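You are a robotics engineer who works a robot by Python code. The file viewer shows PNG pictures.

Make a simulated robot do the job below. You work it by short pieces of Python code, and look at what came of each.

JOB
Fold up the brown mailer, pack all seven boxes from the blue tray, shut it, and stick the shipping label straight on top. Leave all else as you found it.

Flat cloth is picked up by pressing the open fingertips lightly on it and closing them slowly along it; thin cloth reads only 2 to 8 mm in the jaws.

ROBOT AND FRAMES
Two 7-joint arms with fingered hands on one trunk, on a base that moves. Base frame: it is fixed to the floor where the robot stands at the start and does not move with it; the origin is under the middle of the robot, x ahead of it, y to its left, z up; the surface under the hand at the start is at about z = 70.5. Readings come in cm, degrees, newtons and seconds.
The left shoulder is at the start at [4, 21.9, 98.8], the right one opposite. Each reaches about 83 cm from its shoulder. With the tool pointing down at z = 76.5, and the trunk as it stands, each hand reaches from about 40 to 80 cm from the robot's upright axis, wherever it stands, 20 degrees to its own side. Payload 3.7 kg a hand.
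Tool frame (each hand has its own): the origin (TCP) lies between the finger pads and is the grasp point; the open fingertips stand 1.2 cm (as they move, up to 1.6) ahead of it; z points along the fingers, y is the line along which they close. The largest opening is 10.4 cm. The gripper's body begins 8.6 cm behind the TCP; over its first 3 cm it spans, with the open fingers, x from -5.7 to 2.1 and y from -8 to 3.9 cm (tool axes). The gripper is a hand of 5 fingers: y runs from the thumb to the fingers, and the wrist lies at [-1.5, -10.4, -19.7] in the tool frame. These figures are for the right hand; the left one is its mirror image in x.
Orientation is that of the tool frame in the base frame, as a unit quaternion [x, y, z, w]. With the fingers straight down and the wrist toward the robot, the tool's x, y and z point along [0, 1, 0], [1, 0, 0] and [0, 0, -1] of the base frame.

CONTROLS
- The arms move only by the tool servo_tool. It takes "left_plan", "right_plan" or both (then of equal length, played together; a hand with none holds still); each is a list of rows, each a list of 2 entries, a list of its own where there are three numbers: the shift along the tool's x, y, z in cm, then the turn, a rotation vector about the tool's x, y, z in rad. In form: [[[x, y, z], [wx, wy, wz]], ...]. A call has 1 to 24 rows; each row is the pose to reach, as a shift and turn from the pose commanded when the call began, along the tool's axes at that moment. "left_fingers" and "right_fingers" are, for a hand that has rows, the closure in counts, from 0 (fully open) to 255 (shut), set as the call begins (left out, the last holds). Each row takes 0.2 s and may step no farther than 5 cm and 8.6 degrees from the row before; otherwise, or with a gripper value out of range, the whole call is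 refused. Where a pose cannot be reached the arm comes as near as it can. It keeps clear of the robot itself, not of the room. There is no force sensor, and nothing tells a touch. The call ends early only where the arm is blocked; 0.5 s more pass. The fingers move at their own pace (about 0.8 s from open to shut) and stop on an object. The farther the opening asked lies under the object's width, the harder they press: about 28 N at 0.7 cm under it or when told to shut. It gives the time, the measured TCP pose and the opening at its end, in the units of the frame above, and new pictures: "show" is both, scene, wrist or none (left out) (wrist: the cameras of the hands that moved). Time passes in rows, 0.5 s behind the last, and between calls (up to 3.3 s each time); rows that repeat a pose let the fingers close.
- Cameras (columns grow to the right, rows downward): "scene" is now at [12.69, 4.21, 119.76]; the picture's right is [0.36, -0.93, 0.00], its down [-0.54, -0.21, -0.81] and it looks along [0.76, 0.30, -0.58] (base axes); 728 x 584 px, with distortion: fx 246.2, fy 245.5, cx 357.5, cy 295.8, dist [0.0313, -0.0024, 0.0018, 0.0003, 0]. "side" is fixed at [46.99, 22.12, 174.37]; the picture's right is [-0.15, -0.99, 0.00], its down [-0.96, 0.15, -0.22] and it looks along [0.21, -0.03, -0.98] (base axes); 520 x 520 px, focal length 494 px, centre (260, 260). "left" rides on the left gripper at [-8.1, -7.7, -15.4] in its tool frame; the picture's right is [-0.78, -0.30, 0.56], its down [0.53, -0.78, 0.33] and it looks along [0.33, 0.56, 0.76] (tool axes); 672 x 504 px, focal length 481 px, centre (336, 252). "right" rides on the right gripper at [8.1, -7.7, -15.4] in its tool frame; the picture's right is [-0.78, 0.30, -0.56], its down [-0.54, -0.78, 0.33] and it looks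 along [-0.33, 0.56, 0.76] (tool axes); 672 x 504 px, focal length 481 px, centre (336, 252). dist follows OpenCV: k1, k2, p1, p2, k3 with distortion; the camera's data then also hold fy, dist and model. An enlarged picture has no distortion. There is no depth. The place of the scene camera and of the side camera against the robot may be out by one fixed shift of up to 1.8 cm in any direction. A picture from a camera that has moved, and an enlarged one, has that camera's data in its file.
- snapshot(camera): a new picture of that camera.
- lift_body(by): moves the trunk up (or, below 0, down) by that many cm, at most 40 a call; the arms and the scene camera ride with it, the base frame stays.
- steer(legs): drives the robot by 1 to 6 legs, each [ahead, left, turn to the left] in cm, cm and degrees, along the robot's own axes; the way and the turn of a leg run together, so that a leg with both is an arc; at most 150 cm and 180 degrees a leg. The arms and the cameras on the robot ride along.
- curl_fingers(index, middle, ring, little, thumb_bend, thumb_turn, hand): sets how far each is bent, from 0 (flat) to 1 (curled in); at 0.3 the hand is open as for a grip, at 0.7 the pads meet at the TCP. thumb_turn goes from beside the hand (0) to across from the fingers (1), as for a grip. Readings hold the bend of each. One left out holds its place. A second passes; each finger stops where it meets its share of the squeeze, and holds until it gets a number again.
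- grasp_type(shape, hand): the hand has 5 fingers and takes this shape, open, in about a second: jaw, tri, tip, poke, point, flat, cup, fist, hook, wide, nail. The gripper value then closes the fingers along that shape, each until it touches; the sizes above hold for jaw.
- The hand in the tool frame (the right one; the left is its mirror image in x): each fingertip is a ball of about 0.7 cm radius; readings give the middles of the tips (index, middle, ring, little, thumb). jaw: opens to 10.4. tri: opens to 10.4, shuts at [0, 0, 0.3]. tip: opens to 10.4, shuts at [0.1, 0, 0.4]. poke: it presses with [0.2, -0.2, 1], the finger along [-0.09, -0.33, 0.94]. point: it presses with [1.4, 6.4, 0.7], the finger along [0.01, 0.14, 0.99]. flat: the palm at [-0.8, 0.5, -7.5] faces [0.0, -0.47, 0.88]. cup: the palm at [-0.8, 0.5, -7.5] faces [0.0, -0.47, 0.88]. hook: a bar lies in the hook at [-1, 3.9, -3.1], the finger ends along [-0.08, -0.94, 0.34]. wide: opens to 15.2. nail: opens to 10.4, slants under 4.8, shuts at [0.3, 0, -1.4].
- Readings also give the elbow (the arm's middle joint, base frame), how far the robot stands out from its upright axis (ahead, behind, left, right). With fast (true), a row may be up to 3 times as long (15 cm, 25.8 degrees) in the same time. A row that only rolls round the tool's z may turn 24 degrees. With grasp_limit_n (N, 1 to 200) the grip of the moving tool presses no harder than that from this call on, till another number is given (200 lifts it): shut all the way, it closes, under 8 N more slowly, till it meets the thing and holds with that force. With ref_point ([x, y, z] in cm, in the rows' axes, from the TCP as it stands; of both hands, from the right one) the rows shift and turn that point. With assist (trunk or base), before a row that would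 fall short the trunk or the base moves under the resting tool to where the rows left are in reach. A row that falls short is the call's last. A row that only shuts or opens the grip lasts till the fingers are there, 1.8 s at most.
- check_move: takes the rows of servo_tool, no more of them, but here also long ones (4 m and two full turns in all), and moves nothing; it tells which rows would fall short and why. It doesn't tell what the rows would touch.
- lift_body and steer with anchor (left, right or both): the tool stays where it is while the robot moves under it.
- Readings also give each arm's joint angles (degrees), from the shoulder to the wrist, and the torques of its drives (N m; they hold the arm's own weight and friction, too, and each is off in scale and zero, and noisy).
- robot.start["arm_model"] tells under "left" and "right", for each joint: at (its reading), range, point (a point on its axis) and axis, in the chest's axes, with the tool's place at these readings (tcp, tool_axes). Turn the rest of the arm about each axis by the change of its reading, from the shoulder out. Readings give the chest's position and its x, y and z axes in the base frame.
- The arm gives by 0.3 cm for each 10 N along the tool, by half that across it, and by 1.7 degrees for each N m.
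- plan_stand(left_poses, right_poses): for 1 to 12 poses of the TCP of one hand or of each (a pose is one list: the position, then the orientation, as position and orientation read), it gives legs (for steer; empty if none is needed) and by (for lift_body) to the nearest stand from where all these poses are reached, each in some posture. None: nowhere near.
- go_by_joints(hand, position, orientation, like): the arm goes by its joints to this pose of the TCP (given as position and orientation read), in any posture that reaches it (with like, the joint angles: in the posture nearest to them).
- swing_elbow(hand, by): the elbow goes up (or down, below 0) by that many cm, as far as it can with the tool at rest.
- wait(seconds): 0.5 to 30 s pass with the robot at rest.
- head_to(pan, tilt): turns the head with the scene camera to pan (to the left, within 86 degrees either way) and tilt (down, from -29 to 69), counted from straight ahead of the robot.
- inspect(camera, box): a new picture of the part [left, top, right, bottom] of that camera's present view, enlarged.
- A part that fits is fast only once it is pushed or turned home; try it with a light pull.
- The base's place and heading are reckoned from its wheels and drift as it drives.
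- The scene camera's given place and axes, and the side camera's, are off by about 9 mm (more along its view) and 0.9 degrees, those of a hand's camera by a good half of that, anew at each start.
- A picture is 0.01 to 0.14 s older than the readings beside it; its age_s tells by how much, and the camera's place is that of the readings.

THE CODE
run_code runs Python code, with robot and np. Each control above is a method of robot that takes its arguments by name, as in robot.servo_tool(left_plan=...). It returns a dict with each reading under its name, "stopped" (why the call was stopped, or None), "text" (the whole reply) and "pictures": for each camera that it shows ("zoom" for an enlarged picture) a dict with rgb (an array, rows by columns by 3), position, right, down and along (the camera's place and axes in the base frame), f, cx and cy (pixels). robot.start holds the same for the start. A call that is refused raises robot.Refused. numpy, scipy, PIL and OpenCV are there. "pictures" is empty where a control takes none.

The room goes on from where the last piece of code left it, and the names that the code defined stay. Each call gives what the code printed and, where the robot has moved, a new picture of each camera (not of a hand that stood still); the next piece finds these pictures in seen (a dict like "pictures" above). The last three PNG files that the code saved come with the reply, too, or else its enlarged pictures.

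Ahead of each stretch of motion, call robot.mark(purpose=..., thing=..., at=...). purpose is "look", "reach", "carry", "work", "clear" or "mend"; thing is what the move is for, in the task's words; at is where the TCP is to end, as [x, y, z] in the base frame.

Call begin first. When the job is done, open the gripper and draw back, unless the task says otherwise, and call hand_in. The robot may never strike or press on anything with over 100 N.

Request:
begin()

```text
The code runs in /workdir/runs/start0.
time: 0.0
left_position: [42.52, 31.03, 91.93]
left_orientation: [0.707, 0.707, -0.001, 0.0]
left_gripper_width: 10.36
left_shape: jaw
left_bend: [0.3, 0.3, 0.3, 0.3, 0.3, 0.97]
left_fingertips: [[-0.71, 5.74, 0.34], [1.12, 5.88, 0.36], [2.83, 5.98, -0.03], [4.31, 5.73, -1.85], [0.06, -5.91, 0.16]]
left_joint angles: [56.3, 59.1, -17.6, 123.3, 67.2, -108.9, 39.5]
left_joint torques: [14.32, 5.57, 5.85, 0.17, -0.4, 0.68, 0.01]
left_elbow: [19.24, 48.93, 91.14]
right_position: [54.69, -12.31, 98.62]
right_orientation: [0.707, 0.707, -0.001, 0.0]
right_gripper_width: 10.36
right_shape: jaw
right_bend: [0.3, 0.3, 0.3, 0.3, 0.3, 0.97]
right_fingertips: [[0.62, 5.81, 0.35], [-1.09, 5.91, 0.35], [-2.8, 5.91, -0.03], [-4.3, 5.71, -1.95], [0.02, -5.92, 0.16]]
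right_joint angles: [97.8, 29.7, -63.3, 91.6, -115.2, 100.8, -126.4]
right_joint torques: [13.94, -1.13, 6.73, -1.81, -0.63, -0.59, 0.07]
right_elbow: [31.98, -35.87, 103.38]
trunk travel left (down, up): [-22.5, 24.6]
robot x, y, heading: [-0.16, -0.09, -0.1]
stands out: [62.3, 42.8, 56.9, 43.6]
chest position: [0.15, 0.15, 98.75]
chest axes: [[1.0, 0.0, -0.0015], [0.0, 1.0, -0.0009], [0.0015, 0.0009, 1.0]]
head pan, tilt: [21.3, 35.5]
at 0 s; pictures: scene, right, left, side
```

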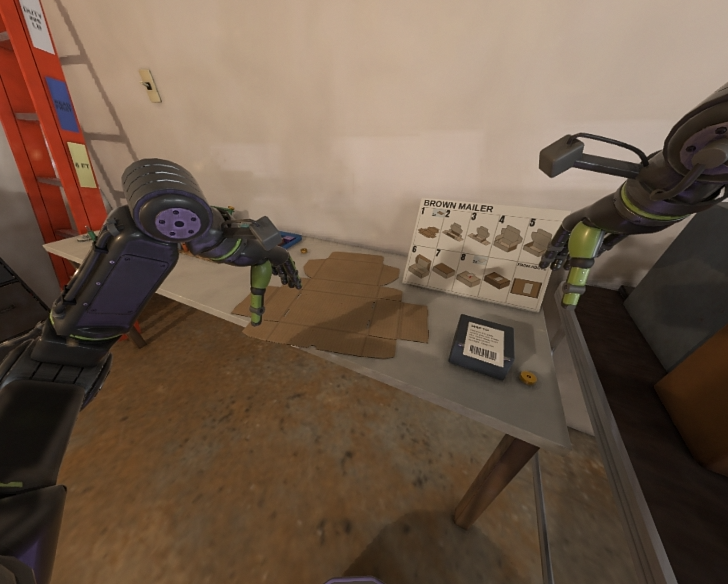

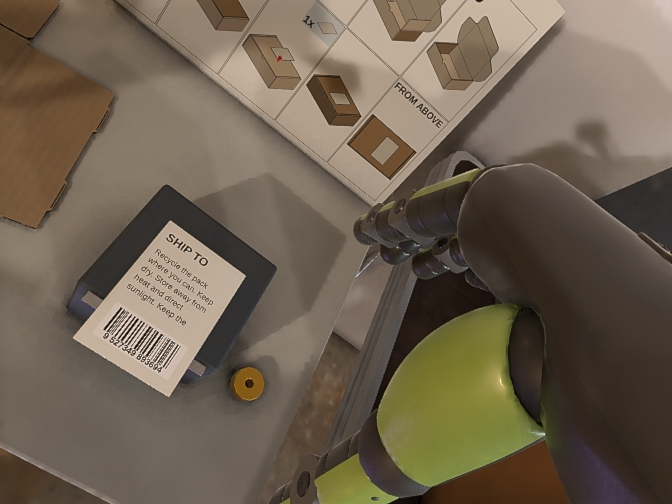

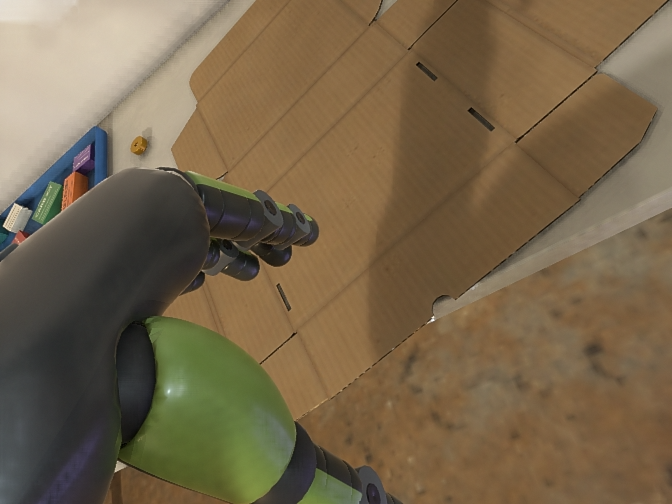

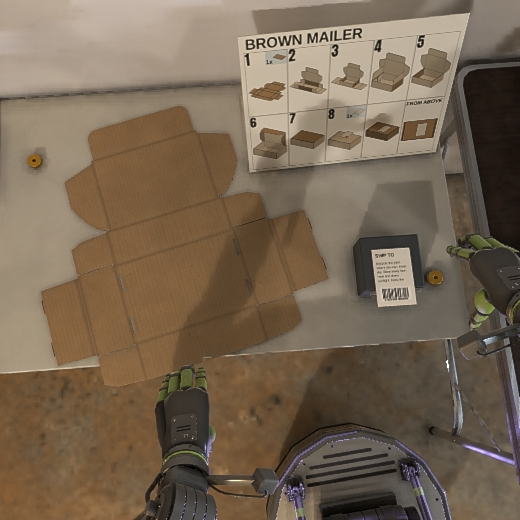

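```python
import numpy as np, cv2
from PIL import Image
print(robot.start.keys())
print(robot.start['arm_model'])
for k,v in robot.start['pictures'].items():
    print(k, {a:(b if a!='rgb' else b.shape) for a,b in v.items()})
r=robot.inspect(camera='side', box=[235,10,475,180])
Image.fromarray(r['pictures']['zoom']['rgb']).save('a.png')
r=robot.inspect(camera='side', box=[30,90,340,400])
Image.fromarray(r['pictures']['zoom']['rgb']).save('b.png')
r=robot.inspect(camera='scene', box=[395,190,565,320])
Image.fromarray(r['pictures']['zoom']['rgb']).save('c.png')
print({a:(b if a!='rgb' else b.shape) for a,b in r['pictures']['zoom'].items()})
```

```text
dict_keys(['stopped', 'text', 'time', 'left_position', 'left_orientation', 'left_gripper_width', 'left_shape', 'left_bend', 'left_fingertips', 'left_joint angles', 'left_joint torques', 'left_elbow', 'right_position', 'right_orientation', 'right_gripper_width', 'right_shape', 'right_bend', 'right_fingertips', 'right_joint angles', 'right_joint torques', 'right_elbow', 'trunk travel left (down, up)', 'robot x, y, heading', 'stands out', 'chest position', 'chest axes', 'head pan, tilt', 'pictures', 'arm_model'])
{'left': {'at': [56.29, 59.13, -17.59, 123.31, 67.21, -108.93, 39.46], 'range': [[-66.0, 170.0], [-23.0, 147.0], [-147.0, 147.0], [2.0, 144.0], [-164.0, 164.0], [-115.0, 115.0], [-172.0, 172.0]], 'point': [[3.86, 14.97, 0.08], [3.86, 21.82, 0.08], [7.92, 29.99, -2.61], [18.9, 48.75, -7.6], [24.06, 44.37, -0.82], [31.76, 32.4, 13.1], [35.08, 32.4, 8.71]], 'axis': [[0.0, -1.0, -0.0009], [0.5538, -0.0008, 0.8327], [-0.4273, -0.8586, 0.2834], [0.5139, -0.4885, -0.7052], [-0.387, 0.6016, -0.6988], [-0.5067, -0.7719, -0.3839], [-0.6031, -0.0008, 0.7976]], 'slides': [False, False, False, False, False, False, False], 'tcp': [42.24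, 30.91, -6.61], 'tool_axes': [[-0.0004, 1.0, 0.0007], [1.0, 0.0004, 0.0017], [0.0017, 0.0007, -1.0]]}, 'right': {'at': [97.84, 29.67, -63.32, 91.63, -115.23, 100.84, -126.44], 'range': [[-66.0, 170.0], [-23.0, 147.0], [-147.0, 147.0], [2.0, 144.0], [-164.0, 164.0], [-115.0, 115.0], [-172.0, 172.0]], 'point': [[3.86, -15.15, 0.05], [3.86, -22.0, 0.04], [12.05, -26.72, 1.18], [31.91, -36.16, 4.84], [36.94, -29.71, 9.82], [43.95, -13.98, 19.83], [47.26, -13.98, 15.44]], 'axis': [[0.0, -1.0, -0.0009], [0.1378, 0.0009, -0.9905], [0.8606, -0.4952, 0.1192], [-0.3433, -0.3909, 0.854], [0.3517, 0.7896, 0.5028], [-0.6416, 0.5944, -0.4848], [0.6034, 0.0008, -0.7974]], 'slides': [False, False, False, False, False, False, False], 'tcp': [54.43, -12.46, 0.13], 'tool_axes': [[-0.0001, 1.0, 0.001], [1.0, 0.0001, 0.002], [0.002, 0.001, -1.0]]}}
scene {'position': array([ 12.69,   4.21, 119.76]), 'right': array([ 3.633e-01, -9.317e-01,  3.000e-04]), 'down': array([-0.542 , -0.2116, -0.8133]), 'along': array([ 0.7578,  0.2953, -0.5819]), 'f': 246.2, 'cx': 357.5, 'cy': 295.8, 'fy': 245.5, 'dist': array([ 0.0313, -0.0024,  0.0018,  0.0003,  0.    ]), 'model': 'radial', 'age_s': 0.023, 'rgb': (584, 728, 3)}
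right {'position': array([ 47.19,  -4.07, 114.15]), 'right': array([ 0.2978, -0.7744,  0.5583]), 'down': array([-0.7769, -0.5364, -0.3298]), 'along': array([ 0.5548, -0.3355, -0.7614]), 'f': 480.7, 'cx': 336.0, 'cy': 252.0, 'age_s': 0.024, 'rgb': (504, 672, 3)}
left {'position': array([ 34.82,  22.89, 107.26]), 'right': array([-0.2967, -0.7764, -0.5561]), 'down': array([-0.7772,  0.5345, -0.3318]), 'along': array([ 0.5548,  0.3338, -0.762 ]), 'f': 480.7, 'cx': 336.0, 'cy': 252.0, 'age_s': 0.036, 'rgb': (504, 672, 3)}
side {'position': array([ 46.99,  22.12, 174.37]), 'right': array([-0.1537, -0.9881,  0.    ]), 'down': array([-0.9649,  0.1501, -0.2154]), 'along': array([ 0.2129, -0.0331, -0.9765]), 'f': 493.8, 'cx': 260.0, 'cy': 260.0, 'age_s': 0.077, 'rgb': (520, 520, 3)}
{'position': array([ 12.69,   4.21, 119.76]), 'right': array([ 3.633e-01, -9.317e-01,  3.000e-04]), 'down': array([-0.542 , -0.2116, -0.8133]), 'along': array([ 0.7578,  0.2953, -0.5819]), 'f': 1080.1, 'cx': -163.7, 'cy': 469.2, 'age_s': 0.023, 'rgb': (581, 728, 3)}
at 0 s; pictures: a.png, b.png, c.png
```

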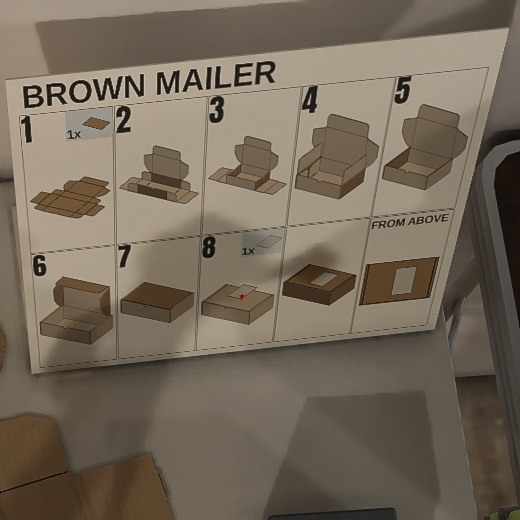

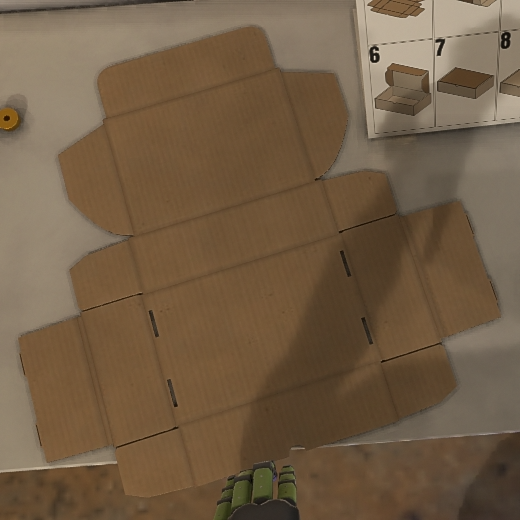

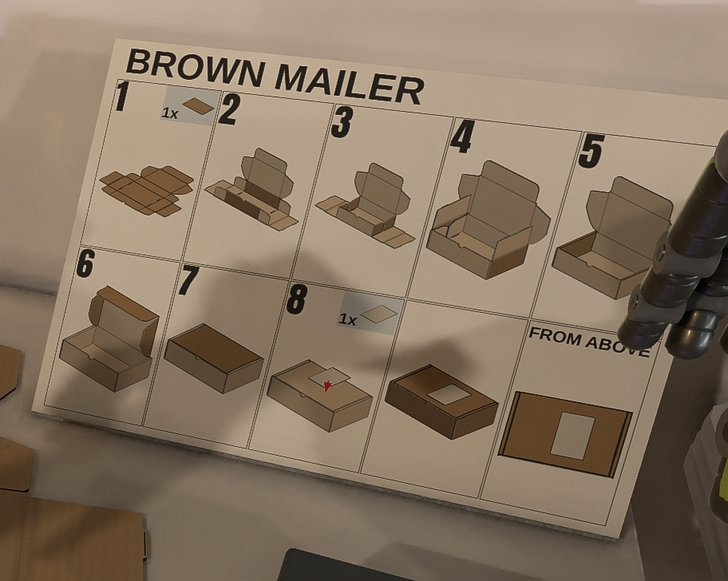

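```python
def zoom(cam, box, name=None):
    r=robot.inspect(camera=cam, box=[int(b) for b in box])
    p=r['pictures']['zoom']
    if name: Image.fromarray(p['rgb']).save(name)
    return p
zoom('scene',[410,205,500,260],'a.png')
zoom('scene',[480,212,560,270],'b.png')
zoom('scene',[402,245,490,300],'c.png')
```

```text
at 0 s; pictures: a.png, b.png, c.png
```

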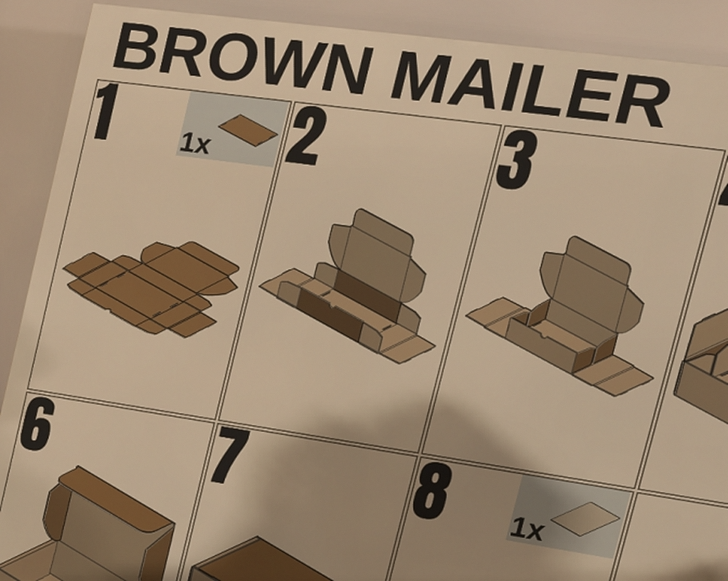

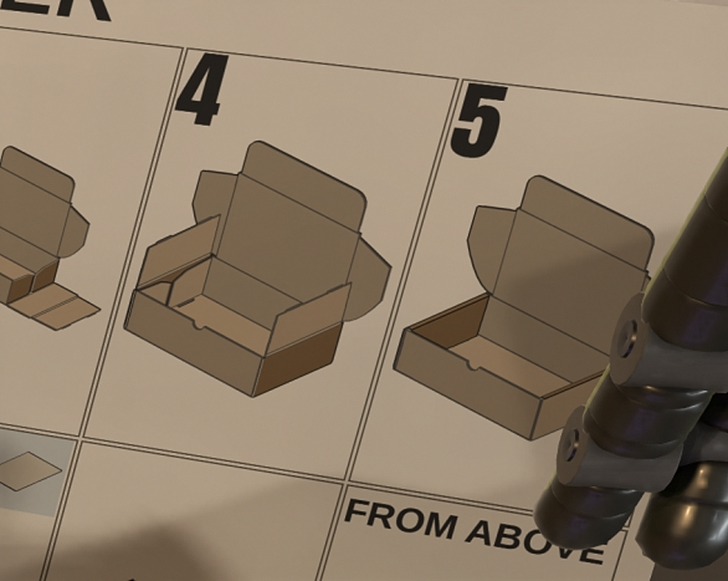

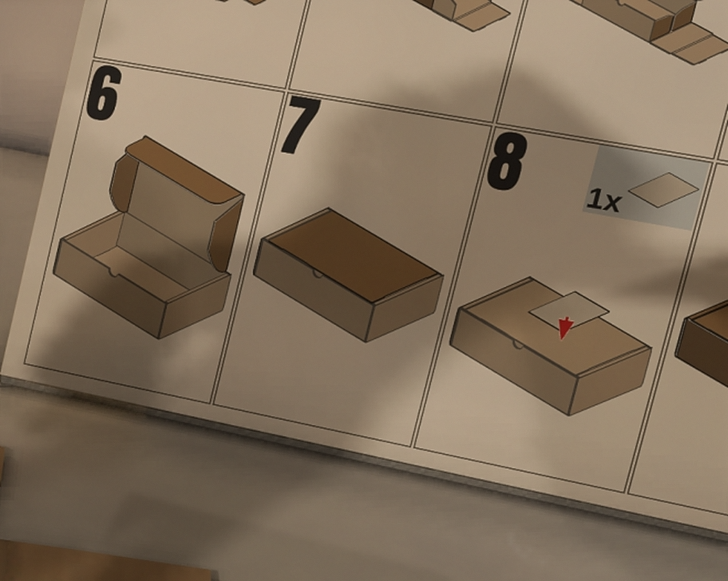

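```python
zoom('left',[0,110,170,260],'a.png')
zoom('scene',[200,200,340,320],'b.png')
zoom('scene',[435,300,550,395],'c.png')
```

```text
at 0 s; pictures: a.png, b.png, c.png
```

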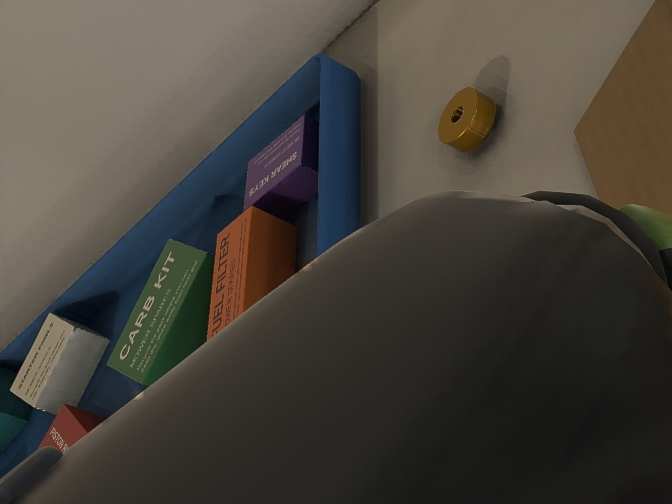

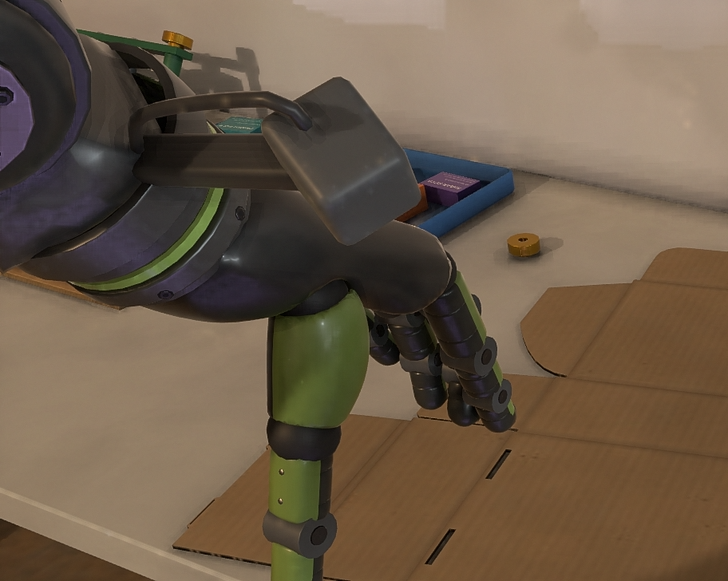

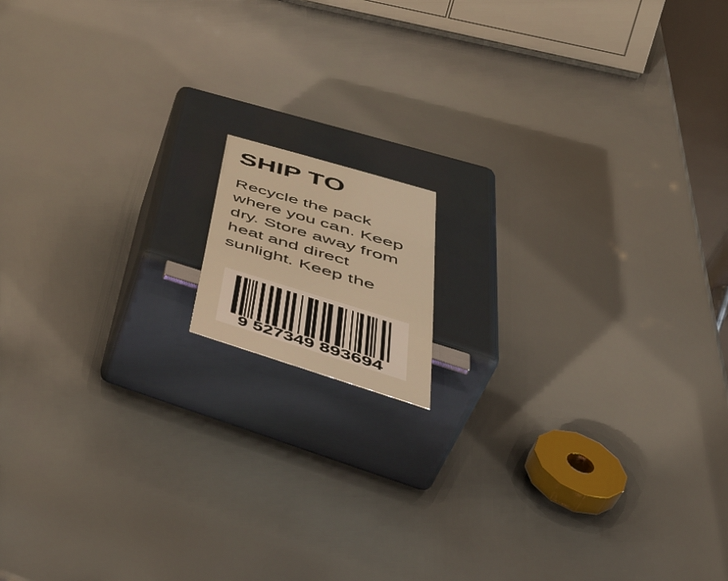

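```python
from scipy.spatial.transform import Rotation as Rot
np.set_printoptions(precision=2, suppress=True)
def ray(p,u,v):
    fx=p['f']; fy=p.get('fy',fx)
    if 'dist' in p and p['dist'] is not None:
        K=np.array([[fx,0,p['cx']],[0,fy,p['cy']],[0,0,1.]])
        x,y=cv2.undistortPoints(np.array([[[u,v]]],float),K,np.array(p['dist']))[0,0]
    else:
        x=(u-p['cx'])/fx; y=(v-p['cy'])/fy
    d=np.array(p['along'])+x*np.array(p['right'])+y*np.array(p['down'])
    return np.array(p['position'],float), d/np.linalg.norm(d)
def bp(p,u,v,z=70.5):
    o,d=ray(p,u,v); return o+d*(z-o[2])/d[2]
def proj(p,X):
    X=np.atleast_2d(np.array(X,float))-np.array(p['position'])
    c=np.stack([X@np.array(p['right']),X@np.array(p['down']),X@np.array(p['along'])],1)
    fx=p['f']; fy=p.get('fy',fx)
    K=np.array([[fx,0,p['cx']],[0,fy,p['cy']],[0,0,1.]])
    D=np.array(p['dist']) if p.get('dist') is not None else np.zeros(5)
    return cv2.projectPoints(c,np.zeros(3),np.zeros(3),K,D)[0][:,0,:]
def tri(obs):
    A=np.zeros((3,3)); b=np.zeros(3)
    for p,u,v in obs:
        o,d=ray(p,u,v); M=np.eye(3)-np.outer(d,d); A+=M; b+=M@o
    X=np.linalg.solve(A,b)
    res=[np.linalg.norm(np.cross(X-ray(p,u,v)[0],ray(p,u,v)[1])) for p,u,v in obs]
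    return X,np.array(res)
def ortho(p,x0,x1,y0,y1,z=70.8,s=12,name=None,grid=5,gain=1.0):
    # top view: up = +x, left = +y
    xs=np.arange(x1,x0,-1/s); ys=np.arange(y1,y0,-1/s)
    Xg,Yg=np.meshgrid(xs,ys,indexing='ij')
    P=np.stack([Xg.ravel(),Yg.ravel(),np.full(Xg.size,z)],1)
    uv=proj(p,P).reshape(len(xs),len(ys),2).astype(np.float32)
    im=cv2.remap(p['rgb'],uv[...,0],uv[...,1],cv2.INTER_CUBIC)
    im=np.clip(im.astype(float)*gain,0,255).astype(np.uint8).copy()
    if grid:
        for x in np.arange(np.ceil(x0/grid)*grid,x1,grid):
            r=int(round((x1-x)*s)); cv2.line(im,(0,r),(8,r),(255,255,0),1); cv2.putText(im,'%g'%x,(10,r+4),0,0.4,(255,255,0),1)
            for y in np.arange(np.ceil(y0/grid)*grid,y1,grid):
                c=int(round((y1-y)*s)); cv2.drawMarker(im,(c,r),(0,255,255),cv2.MARKER_CROSS,5,1)
        for y in np.arange(np.ceil(y0/grid)*grid,y1,grid):
            c=int(round((y1-y)*s)); cv2.putText(im,'%g'%y,(c-8,12),0,0.4,(255,255,0),1)
    if name: Image.fromarray(im).save(name)
    return im
S0=robot.start['pictures']
zs=zoom('side',[30,90,340,400]); zc=zoom('scene',[220,230,440,380])
ortho(zs,40,110,0,72,s=13,name='a.png',gain=1.4)
ortho(zc,40,110,0,72,s=13,name='b.png',gain=1.4)
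ortho(S0['left'],40,110,0,72,s=13,name='c.png',gain=1.4)
```

```text
at 0 s; pictures: a.png, b.png, c.png
```

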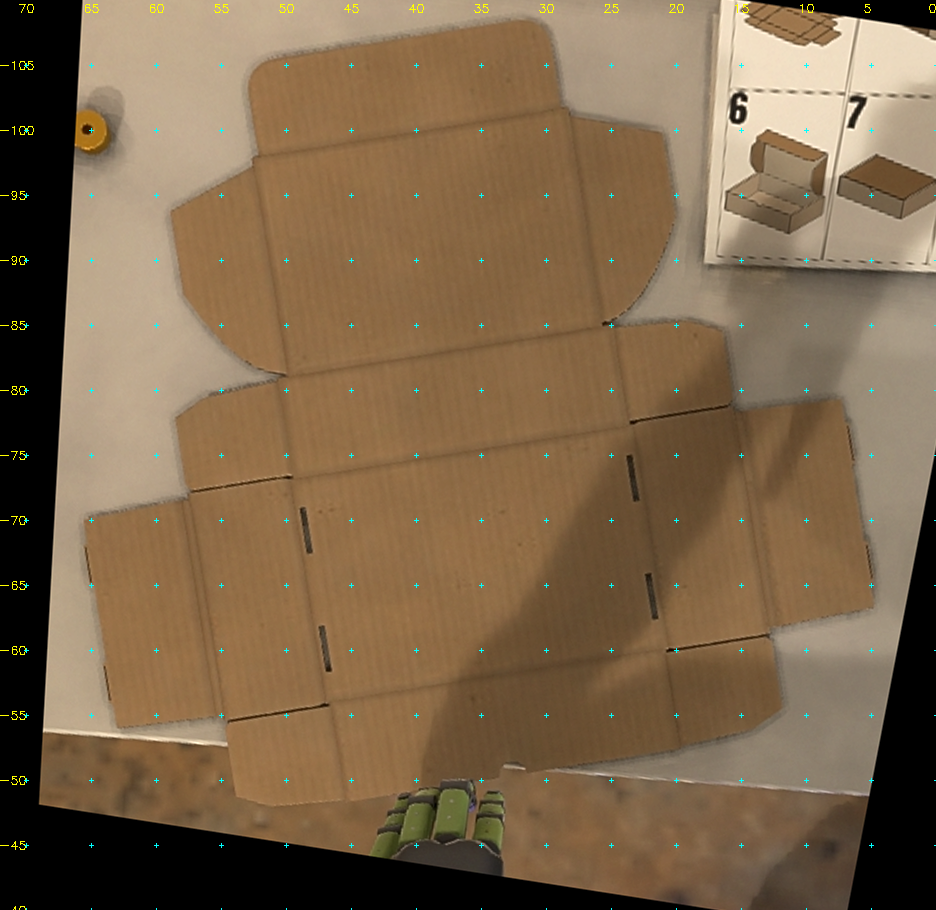

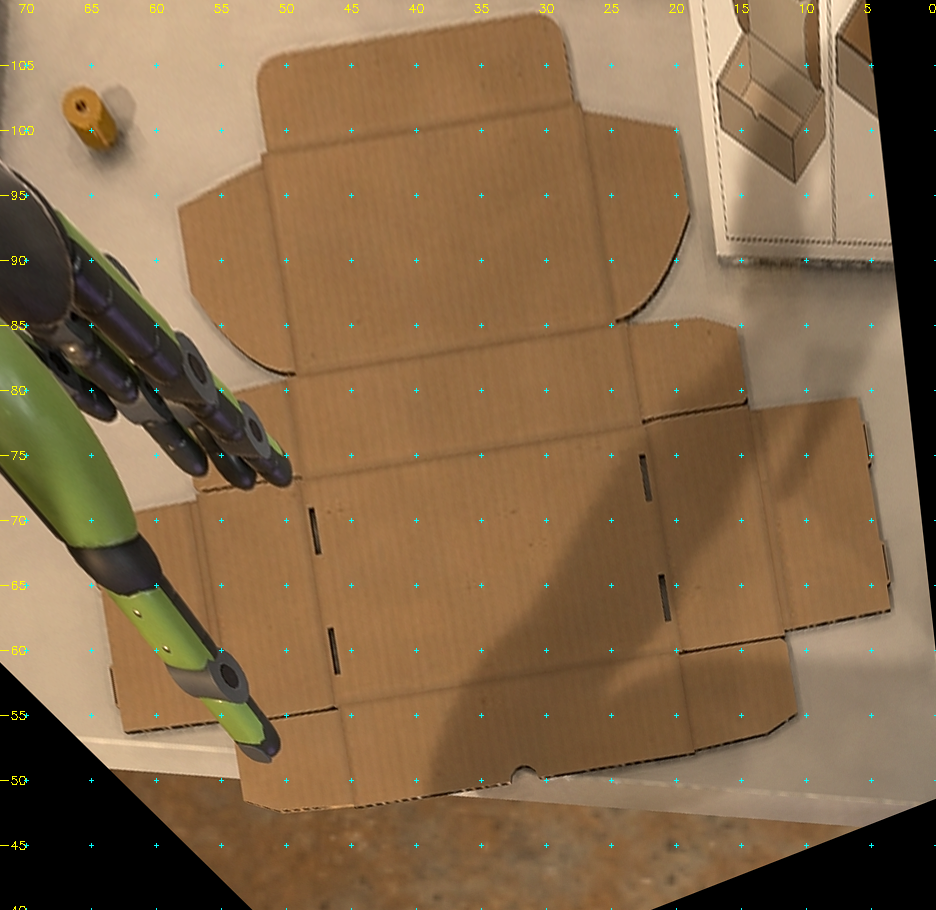

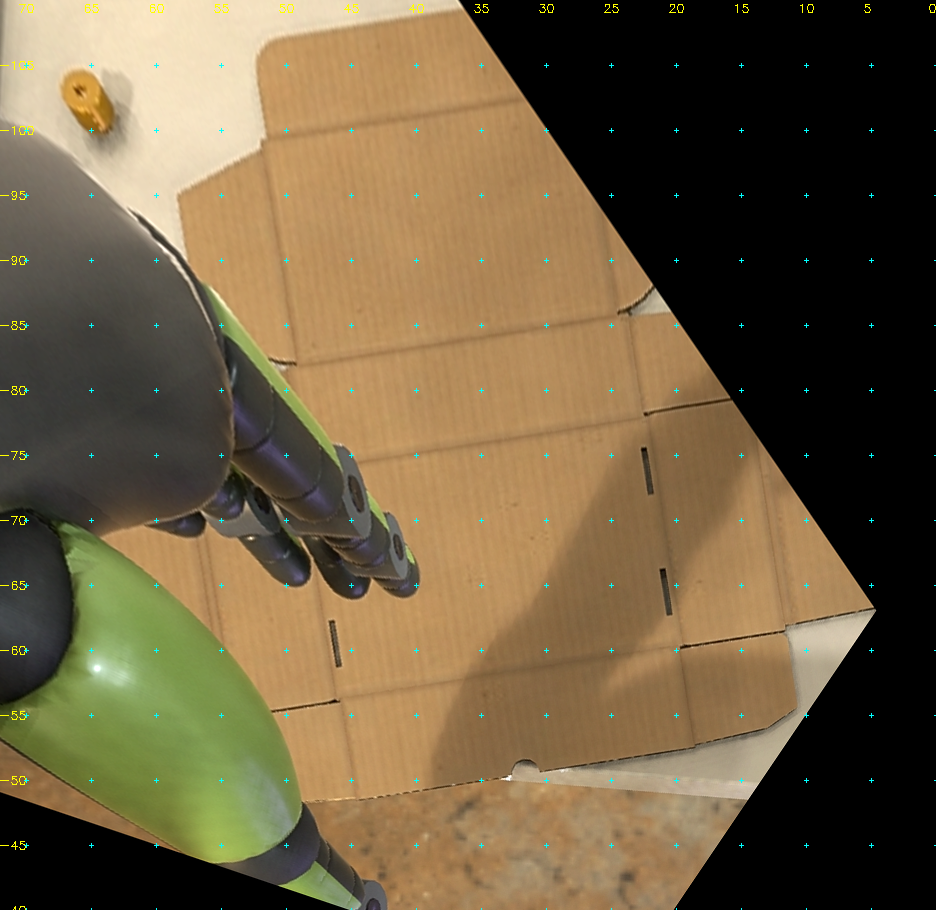

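```python
zoom('scene',[350,285,440,365],'a.png')
zoom('scene',[335,245,415,305],'b.png')
zoom('scene',[225,290,325,360],'c.png')
```

```text
at 0 s; pictures: a.png, b.png, c.png
```

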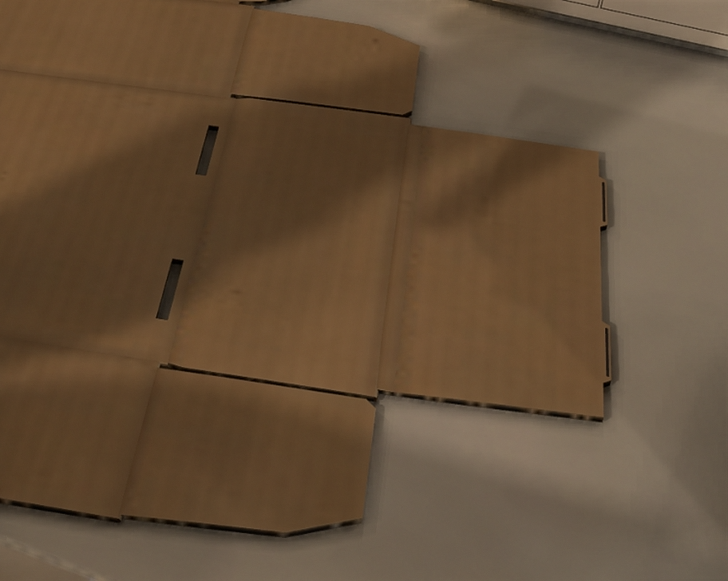

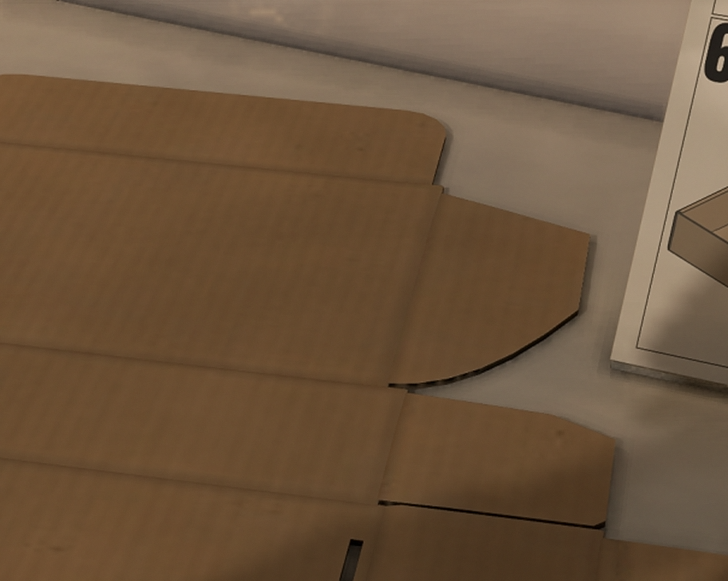

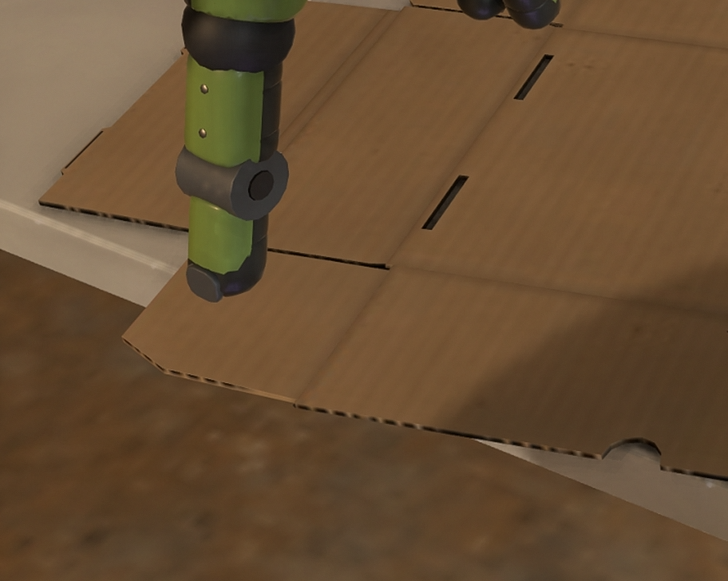

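```python
zl=zoom('scene',[190,200,330,335],'a.png')
zr=zoom('scene',[520,130,728,320],'b.png')
zr2=zoom('side',[420,220,520,370],'c.png')
```

```text
at 0 s; pictures: a.png, b.png, c.png
```

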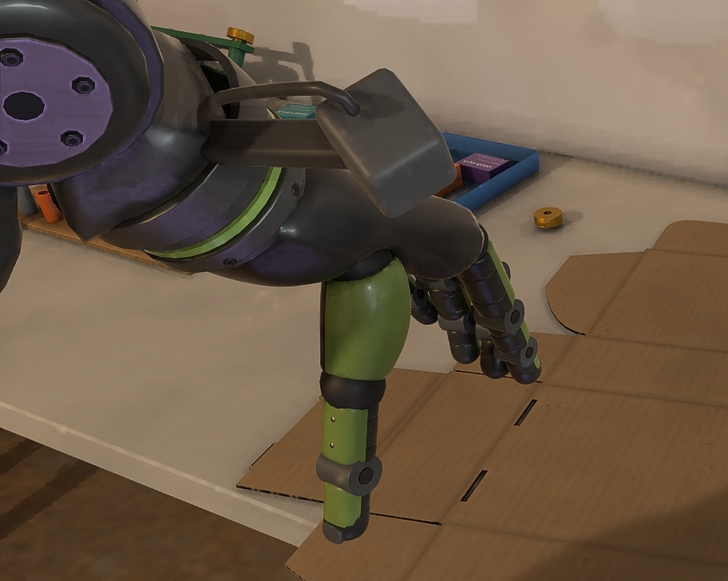

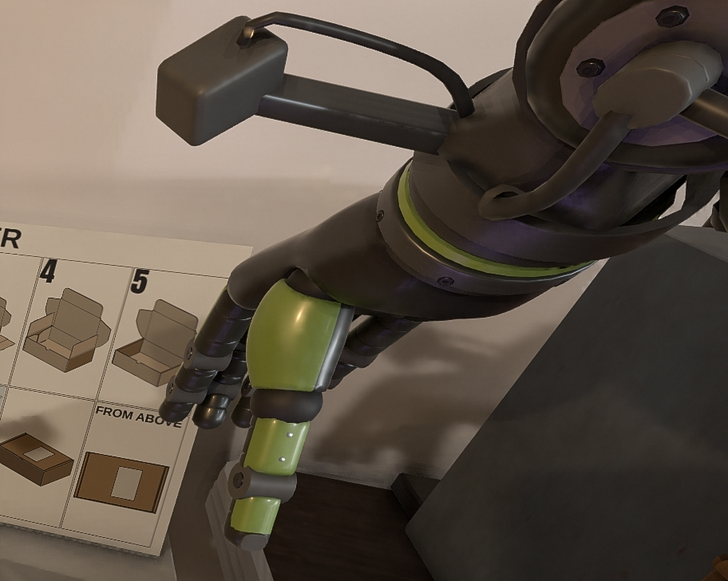

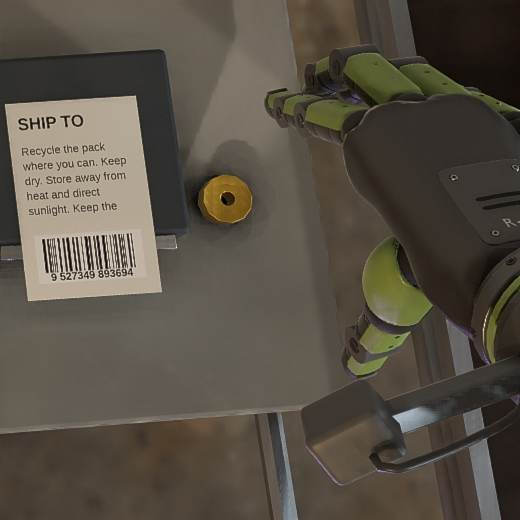

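```python
ST=robot.start
def pose(r,h): return np.array(r[h+'_position'],float), Rot.from_quat(r[h+'_orientation']).as_matrix()
def tips_w(r,h):
    p,R=pose(r,h); return p+np.array(r[h+'_fingertips'])@R.T
def plane_tool(pic,u,v,r,h,xt):
    p,R=pose(r,h); o,d=ray(pic,u,v); o=R.T@(o-p); d=R.T@d
    return o+d*(xt-o[0])/d[0]
print(proj(zl,tips_w(ST,'left'))); print(proj(zr,tips_w(ST,'right'))); print(proj(zr2,tips_w(ST,'right')))
print(proj(S0['left'],tips_w(ST,'left'))); print(proj(S0['right'],tips_w(ST,'right')))
for n,(u,v),xt in [('itip',(527,370),-0.7),('dip',(529,352),-1.6),('pip',(516,320),-1.6),('mcp',(458,240),-0.7),('ttip',(345,528),0),('tip ip',(366,474),-1.1),('tmcp',(352,388),0),('tcmc',(365,265),0)]:
    print(n,plane_tool(zl,u,v,ST,'left',xt))
for n,(u,v),xt in [('itip',(303,232),-0.7),('dip',(302,219),-1.6),('pip',(268,207),-1.6)]:
    print(n,plane_tool(S0['left'],u,v,ST,'left',xt))
print('r')
for n,(u,v),xt in [('itip',(368,232),0.62),('dip',(373,215),1.5),('pip',(405,204),1.5)]:
    print(n,plane_tool(S0['right'],u,v,ST,'right',xt))
```

```text
[[541.84 372.85]
 [510.98 364.25]
 [481.14 349.69]
 [446.07 314.45]
 [369.3  514.69]]
[[164.   419.  ]
 [198.16 423.51]
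 [236.69 422.99]
 [287.61 398.28]
 [230.15 534.64]]
[[303.62 101.18]
 [339.52  93.49]
 [379.48  85.87]
 [432.07  74.49]
 [382.11 352.98]]
[[313.2  224.05]
 [283.07 243.58]
 [250.83 258.54]
 [200.97 267.23]
 [389.   503.65]]
[[357.68 229.92]
 [385.82 248.32]
 [417.41 264.92]
 [469.17 272.64]
 [276.77 509.84]]
itip [-0.7   4.65 -0.48]
dip [-1.6   3.82 -2.18]
pip [-1.6   3.27 -4.15]
mcp [-0.7   1.6  -8.61]
ttip [ 0.   -7.27 -0.28]
tip ip [-1.1  -6.55 -2.74]
tmcp [ 0.   -5.06 -5.43]
tcmc [ 0.   -2.9  -9.54]
itip [-0.7   4.69 -0.86]
dip [-1.6   3.99 -2.32]
pip [-1.6   3.43 -4.48]
r
itip [ 0.62  5.18 -0.7 ]
dip [ 1.5   4.64 -2.34]
pip [ 1.5   4.06 -4.43]
at 0 s; pictures: none, as the robot has not moved
```

```python
def mosaic(cam, boxes): return [zoom(cam,b) for b in boxes]
class Frame:
    def __init__(s,x,y,th,z=70.5):
        s.o=np.array([x,y,z],float); s.th=th; s.R=Rot.from_euler('z',th,degrees=True).as_matrix()
    def w(s,p): return np.array(p,float)@s.R.T+s.o
    def l(s,P): return (np.array(P,float)-s.o)@s.R
def orthoF(pics,F,u0,u1,v0,v1,z=0.3,s=20,name=None,grid=2,gain=1.4,lines=None):
    if isinstance(pics,dict): pics=[pics]
    us=np.arange(u1,u0,-1/s); vs=np.arange(v1,v0,-1/s)
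    U,V=np.meshgrid(us,vs,indexing='ij')
    P=F.w(np.stack([U.ravel(),V.ravel(),np.full(U.size,z)],1))
    out=np.zeros((len(us),len(vs),3),np.uint8)
    for p in pics:
        uv=proj(p,P).reshape(len(us),len(vs),2).astype(np.float32)
        im=cv2.remap(p['rgb'],uv[...,0],uv[...,1],cv2.INTER_CUBIC)
        H,W=p['rgb'].shape[:2]; m=(uv[...,0]>1)&(uv[...,0]<W-2)&(uv[...,1]>1)&(uv[...,1]<H-2)
        out[m]=im[m]
    im=np.clip(out.astype(float)*gain,0,255).astype(np.uint8).copy()
    if grid:
        for x in np.arange(np.ceil(u0/grid)*grid,u1,grid):
            r=int(round((u1-x)*s)); cv2.putText(im,'%g'%x,(2,r+4),0,0.4,(255,255,0),1)
            for y in np.arange(np.ceil(v0/grid)*grid,v1,grid):
                c=int(round((v1-y)*s)); cv2.drawMarker(im,(c,r),(0,255,255),cv2.MARKER_CROSS,4,1)
        for y in np.arange(np.ceil(v0/grid)*grid,v1,grid):
            c=int(round((v1-y)*s)); cv2.putText(im,'%g'%y,(c-8,12),0,0.4,(255,255,0),1)
    if lines is not None:
        for L in lines:
            q=np.array([[(v1-b)*s,(u1-a)*s] for a,b in np.array(L)[:,:2]])
            cv2.polylines(im,[np.round(q*16).astype(np.int32)],False,(255,0,0),1,cv2.LINE_AA,4)
    if name: Image.fromarray(im).save(name)
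    return im
sm=mosaic('side',[[x,y,x+110,y+110] for x in (30,130,230) for y in (95,195,295)])
F0=Frame(66.6,35.0,8.6)
orthoF(sm,F0,-19,19,-33,33,s=20,name='a.png')
orthoF(sm,F0,6,44,-26,26,s=22,name='b.png')
for z in (20,30,40): print(z,bp(S0['side'],345,425,z),bp(S0['side'],272,480,z),bp(S0['side'],430,455,z))
```

```text
20 [26.97 -0.41 20.  ] [15.22 23.53 20.  ] [ 14.85 -23.54  20.  ]
30 [28.27  1.05 30.  ] [17.28 23.43 30.  ] [ 16.93 -20.58  30.  ]
40 [29.56  2.51 40.  ] [19.34 23.34 40.  ] [ 19.01 -17.63  40.  ]
at 0 s; pictures: a.png, b.png
```

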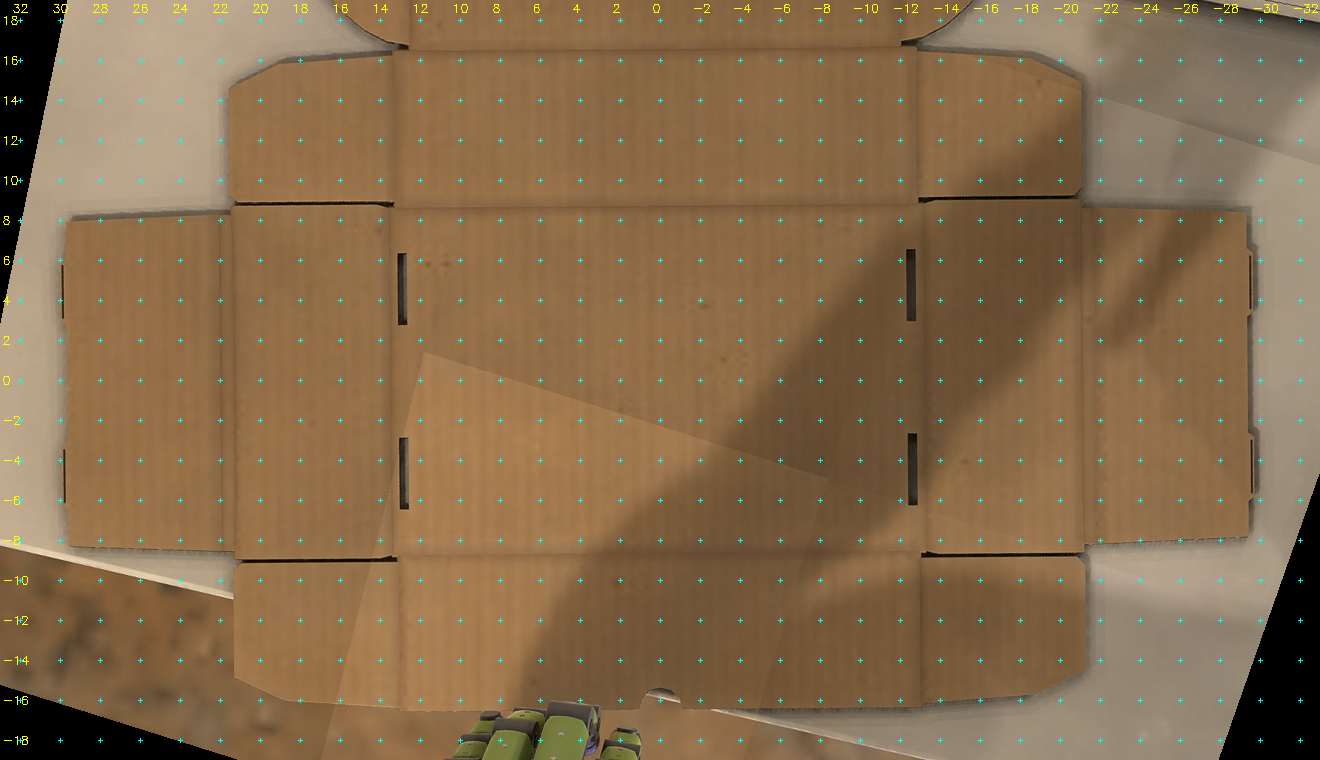

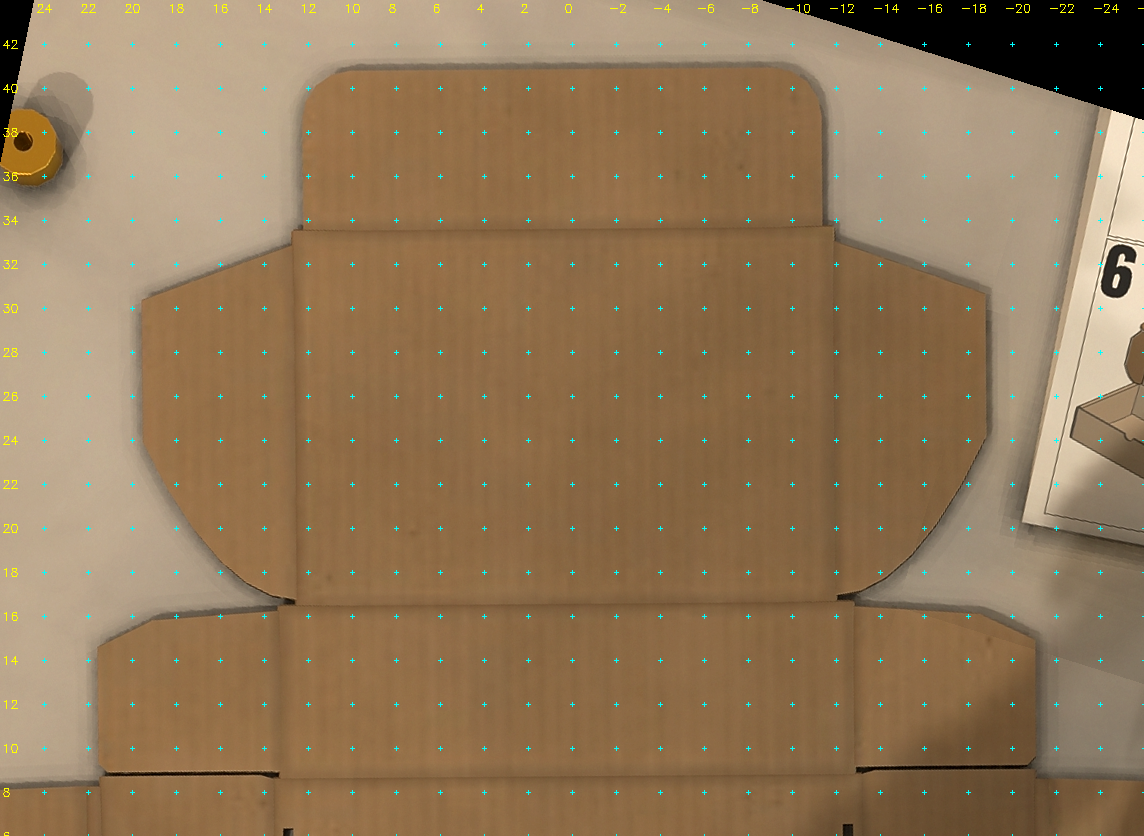

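```python
src = r'''
import numpy as np, cv2
from scipy.spatial.transform import Rotation as Rot, Slerp
from scipy.optimize import least_squares
def rv(a,deg):
    a=np.array(a,float); return Rot.from_rotvec(a/np.linalg.norm(a)*np.radians(deg)).as_matrix()
def unit(a): a=np.array(a,float); return a/np.linalg.norm(a)
def RZY(z,y):
    z=unit(z); y=np.array(y,float); y=unit(y-z*(y@z)); return np.stack([np.cross(y,z),y,z],1)
def rod(a,t):
    K=np.array([[0,-a[2],a[1]],[a[2],0,-a[0]],[-a[1],a[0],0]]); return np.eye(3)+np.sin(t)*K+(1-np.cos(t))*K@K
class Arm:
    def __init__(s,m):
        s.at=np.array(m['at']); s.rng=np.array(m['range']); s.pt=np.array(m['point']); s.ax=np.array([unit(a) for a in m['axis']])
        s.tcp=np.array(m['tcp']); s.R0=Rot.from_matrix(np.array(m['tool_axes']).T).as_matrix()
    def fk(s,q,full=False):
        R=np.eye(3); t=np.zeros(3); P=[]; A=[]
        for i in range(7):
            P.append(R@s.pt[i]+t); A.append(R@s.ax[i])
            Ri=rod(s.ax[i],np.radians(q[i]-s.at[i])); t=t+R@(s.pt[i]-Ri@s.pt[i]); R=R@Ri
        if full: return R@s.tcp+t,R@s.R0,np.array(P),np.array(A)
        return R@s.tcp+t,R@s.R0
    def ik(s,p,R,q0,it=60,margin=4,qref=None):
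        q=np.array(q0,float); lo=s.rng[:,0]+margin; hi=s.rng[:,1]-margin
        mid=(lo+hi)/2; half=(hi-lo)/2
        for k in range(it):
            pp,RR,P,A=s.fk(q,True)
            e=np.r_[(p-pp)/20,Rot.from_matrix(R@RR.T).as_rotvec()]
            J=np.vstack([np.cross(A,pp-P).T/20,A.T])
            Ji=J.T@np.linalg.inv(J@J.T+0.002*np.eye(6))
            g=-0.15*((q-mid)/half)**5 if k<it-10 else np.zeros(7)
            dq=Ji@e+(np.eye(7)-np.linalg.pinv(J)@J)@g
            m=np.abs(dq).max()
            if m>0.3: dq*=0.3/m
            q=np.clip(q+np.degrees(dq),lo,hi)
            if np.abs(e).max()<2e-4 and np.abs(dq).max()<2e-3: break
        pp,RR=s.fk(q)
        return q,np.linalg.norm(p-pp),np.degrees(Rot.from_matrix(R@RR.T).magnitude())
# ---- hand model (right hand, tool frame) as capsules (a,b,r,name)
MCP=np.array([[0.9,2.4,-8.1],[-1.0,2.6,-8.2],[-2.8,2.3,-8.4],[-4.6,1.7,-8.9]])
FL=np.array([9.4,9.5,9.5,8.4])
JAW=np.array([[0.6,5.9,0.3],[-1.1,5.9,0.4],[-2.8,6,0],[-4.3,5.7,-1.9],[0,-6,0.2]])
SHUT=np.array([[0.6,0.7,0.4],[-1.1,0.7,0.4],[-2.7,0.8,0],[-4.2,1,-1.2],[0,-0.8,0.3]])
def finger_pts(i,tip):
    m=MCP[i]; d=np.linalg.norm(tip-m); L=np.array([4.5,2.4,2.5])*FL[i]/9.4
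    best=None
    for b in np.radians(np.arange(0,100,2.)):
        p1=np.array([L[0],0]); p2=p1+L[1]*np.array([np.cos(b),np.sin(b)]); p3=p2+L[2]*np.array([np.cos(1.8*b),np.sin(1.8*b)])
        e=abs(np.linalg.norm(p3)-d)
        if best is None or e<best[0]: best=(e,p1,p2,p3)
    _,p1,p2,p3=best; a=np.arctan2(p3[1],p3[0]); e1=unit(tip-m); e2=unit(np.cross([1,0,0],e1))
    def tr(p):
        c,s=np.cos(-a),np.sin(-a); return m+e1*(c*p[0]-s*p[1])+e2*(s*p[0]+c*p[1])
    return m,tr(p1),tr(p2),np.array(tip)
_hc={}
def hand_spheres(h,tips):
    tips=np.array(tips,float); key=(h,tips.round(2).tobytes())
    if key in _hc: return _hc[key]
    C=[]
    for i,n in enumerate(['index','middle','ring','little']):
        m,a,b,t=finger_pts(i,tips[i]); C+=[(m,a,0.95,0.9,n+'P'),(a,b,0.9,0.85,n+'M'),(b,t,0.8,0.7,n)]
        C.append((m+[0,-0.5,-0.3],np.array([-1.5+(m[0]+1.85)*0.55,-3.5,-11.3]),1.4,1.7,'palm'))
    c=np.array([0.3,-1.9,-9.2]); t=tips[4]; d=t-c; n=unit(np.cross([1,0,0],d)); bow=np.sqrt(max(10.6**2-d@d,0))*0.3
    a=c+d*0.45+n*bow; b=c+d*0.76+n*bow*0.8
    C+=[(c,a,1.6,1.2,'thumbMC'),(a,b,0.95,0.9,'thumbP'),(b,t,0.8,0.7,'thumb')]
    w=np.array([-1.5,-10.4,-19.7]); ax=np.array([0,0.6,0.8])
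    C+=[(w+ax*6.2,w+ax*4,3.9,4.2,'flange'),(w,w,5.2,5.2,'wrist')]
    cam=np.array([8.1,-7.7,-15.4])-1.6*np.array([-0.33,0.56,0.76])
    C+=[(cam,cam,2.6,2.6,'cam'),(cam,w+ax*3,1.0,1.0,'bracket')]
    P=[];Rr=[];N=[]
    for a,b,r0,r1,n in C:
        k=max(1,int(np.ceil(np.linalg.norm(b-a)/0.5)))
        for s in np.linspace(0,1,k+1): P.append(a+(b-a)*s); Rr.append(r0+(r1-r0)*s); N.append(n)
    P=np.array(P)
    if h=='left': P[:,0]*=-1
    _hc[key]=(P,np.array(Rr),np.array(N)); return _hc[key]
def mir(h,p):
    p=np.array(p,float).copy()
    if h=='left': p[...,0]*=-1
    return p
# ---- mailer model: local frame u (to the lid), v (left), z up from table; panels at mid plane
TH=0.26
def mailer(a):
    g=lambda k:a.get(k,0.0)
    out={}
    def T(par,pt,ax,deg):
        R,t=par; Ri=rv(ax,deg); pt=np.array([pt[0],pt[1],TH/2]); return (R@Ri,t+R@(pt-Ri@pt))
    def add(n,Tr,poly):
        out[n]=dict(R=Tr[0],t=Tr[1],flat=np.array(poly,float),P=np.c_[np.array(poly,float),np.full(len(poly),TH/2)]@Tr[0].T+Tr[1])
    B=(a.get('R',np.eye(3)),a.get('t',np.zeros(3)))
    add('base',B,[(-8.65,-13.35),(-8.65,13.35),(8.65,13.35),(8.65,-13.35)])
    Fw=T(B,(-8.65,0),(0,1,0),g('front')); add('front',Fw,[(-8.65,-13.05),(-8.65,13.05),(-16.4,13.05),(-16.4,-13.05)])
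    Bw=T(B,(8.65,0),(0,-1,0),g('back')); add('back',Bw,[(8.65,-13.05),(8.65,13.05),(16.55,13.05),(16.55,-13.05)])
    Ld=T(Bw,(16.55,0),(0,-1,0),g('lid')); add('lid',Ld,[(16.55,-12.25),(16.55,12.25),(33.65,12.25),(33.65,-12.25)])
    add('tuck',T(Ld,(33.65,0),(0,-1,0),g('tuck')),[(33.65,-11.8),(33.65,11.8),(38.8,11.8),(40.3,11.2),(40.9,9.7),(40.9,-9.7),(40.3,-11.2),(38.8,-11.8)])
    for s,n in ((1,'L'),(-1,'R')):
        for su,par,k in ((-1,Fw,'earF'),(1,Bw,'earB')):
            add(k+n,T(par,(0,13.05*s),(s,0,0),g(k+n)),[(su*u,s*v) for u,v in [(8.95,13.05),(8.95,21.25),(14.8,21.25),(16.05,18.6),(16.35,13.05)]])
        O=T(B,(0,13.35*s),(s,0,0),g('side'+n)); add('side'+n,O,[(u,s*v) for u,v in [(-8.75,13.35),(8.75,13.35),(8.75,21.25),(-8.75,21.25)]])
        S=T(O,(0,21.25*s),(s,0,0),g('roll'+n)/2); add('strip'+n,S,[(u,s*v) for u,v in [(-8.5,21.25),(8.5,21.25),(8.5,21.85),(-8.5,21.85)]])
        I=T(S,(0,21.85*s),(s,0,0),g('roll'+n)/2); add('inner'+n,I,[(u,s*v) for u,v in [(-8.5,21.85),(8.5,21.85),(8.15,29.45),(-8.15,29.45)]])
        add('wing'+n,T(Ld,(0,12.25*s),(s,0,0),g('wing'+n)),[(u,s*v) for u,v in [(16.8,12.25),(17.3,14.0),(18.8,15.8),(21.3,17.6),(24.2,19.2),(30.5,19.2),(33.0,12.25)]])
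    return out
def poly_dist(pan,X):
    L=(X-pan['t'])@pan['R']; q=L[:,:2]; dz=L[:,2]-TH/2; V=pan['flat']; E=np.roll(V,-1,0)-V
    W=q[:,None,:]-V[None]; tt=np.clip((W*E).sum(2)/(E*E).sum(1),0,1); de=np.linalg.norm(W-tt[...,None]*E,axis=2).min(1)
    cr=E[None,:,0]*W[...,1]-E[None,:,1]*W[...,0]; ins=(cr>=0).all(1)|(cr<=0).all(1)
    return np.hypot(np.where(ins,0,de),dz)-TH/2, dz
'''
open('mdl.py','w').write(src); exec(src)
ARM={h:Arm(ST['arm_model'][h]) for h in ('left','right')}
def draw_hand(im,pic,h,p,R,tips,col=(0,255,0),step=2):
    P,r,N=hand_spheres(h,tips); W=p+P@R.T; uv=proj(pic,W); d=(W-pic['position'])@pic['along']
    for (u,v),rr,dd in list(zip(uv,r,d))[::step]:
        if dd>3 and abs(u)<3000 and abs(v)<3000: cv2.circle(im,(int(u),int(v)),int(rr/dd*pic['f']),col,1,cv2.LINE_AA)
def draw_mailer(im,pic,F,a,col=(255,0,0),only=None):
    for n,pn in mailer(a).items():
        if only and n not in only: continue
        P=F.w(pn['P']); P=np.vstack([np.linspace(P[i],P[(i+1)%len(P)],6) for i in range(len(P))])
        if ((P-pic['position'])@pic['along']).min()<2: continue
        cv2.polylines(im,[np.round(proj(pic,P)*16).astype(np.int32)],True,col,1,cv2.LINE_AA,4)
for pic,h,n in ((zl,'left','a.png'),(zr,'right','b.png'),(zr2,'right','c.png')):
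    im=np.clip(pic['rgb']*1.5,0,255).astype(np.uint8); draw_hand(im,pic,h,*pose(ST,h),JAW,step=3); Image.fromarray(im).save(n)
```

```text
at 0 s; pictures: a.png, b.png, c.png
```

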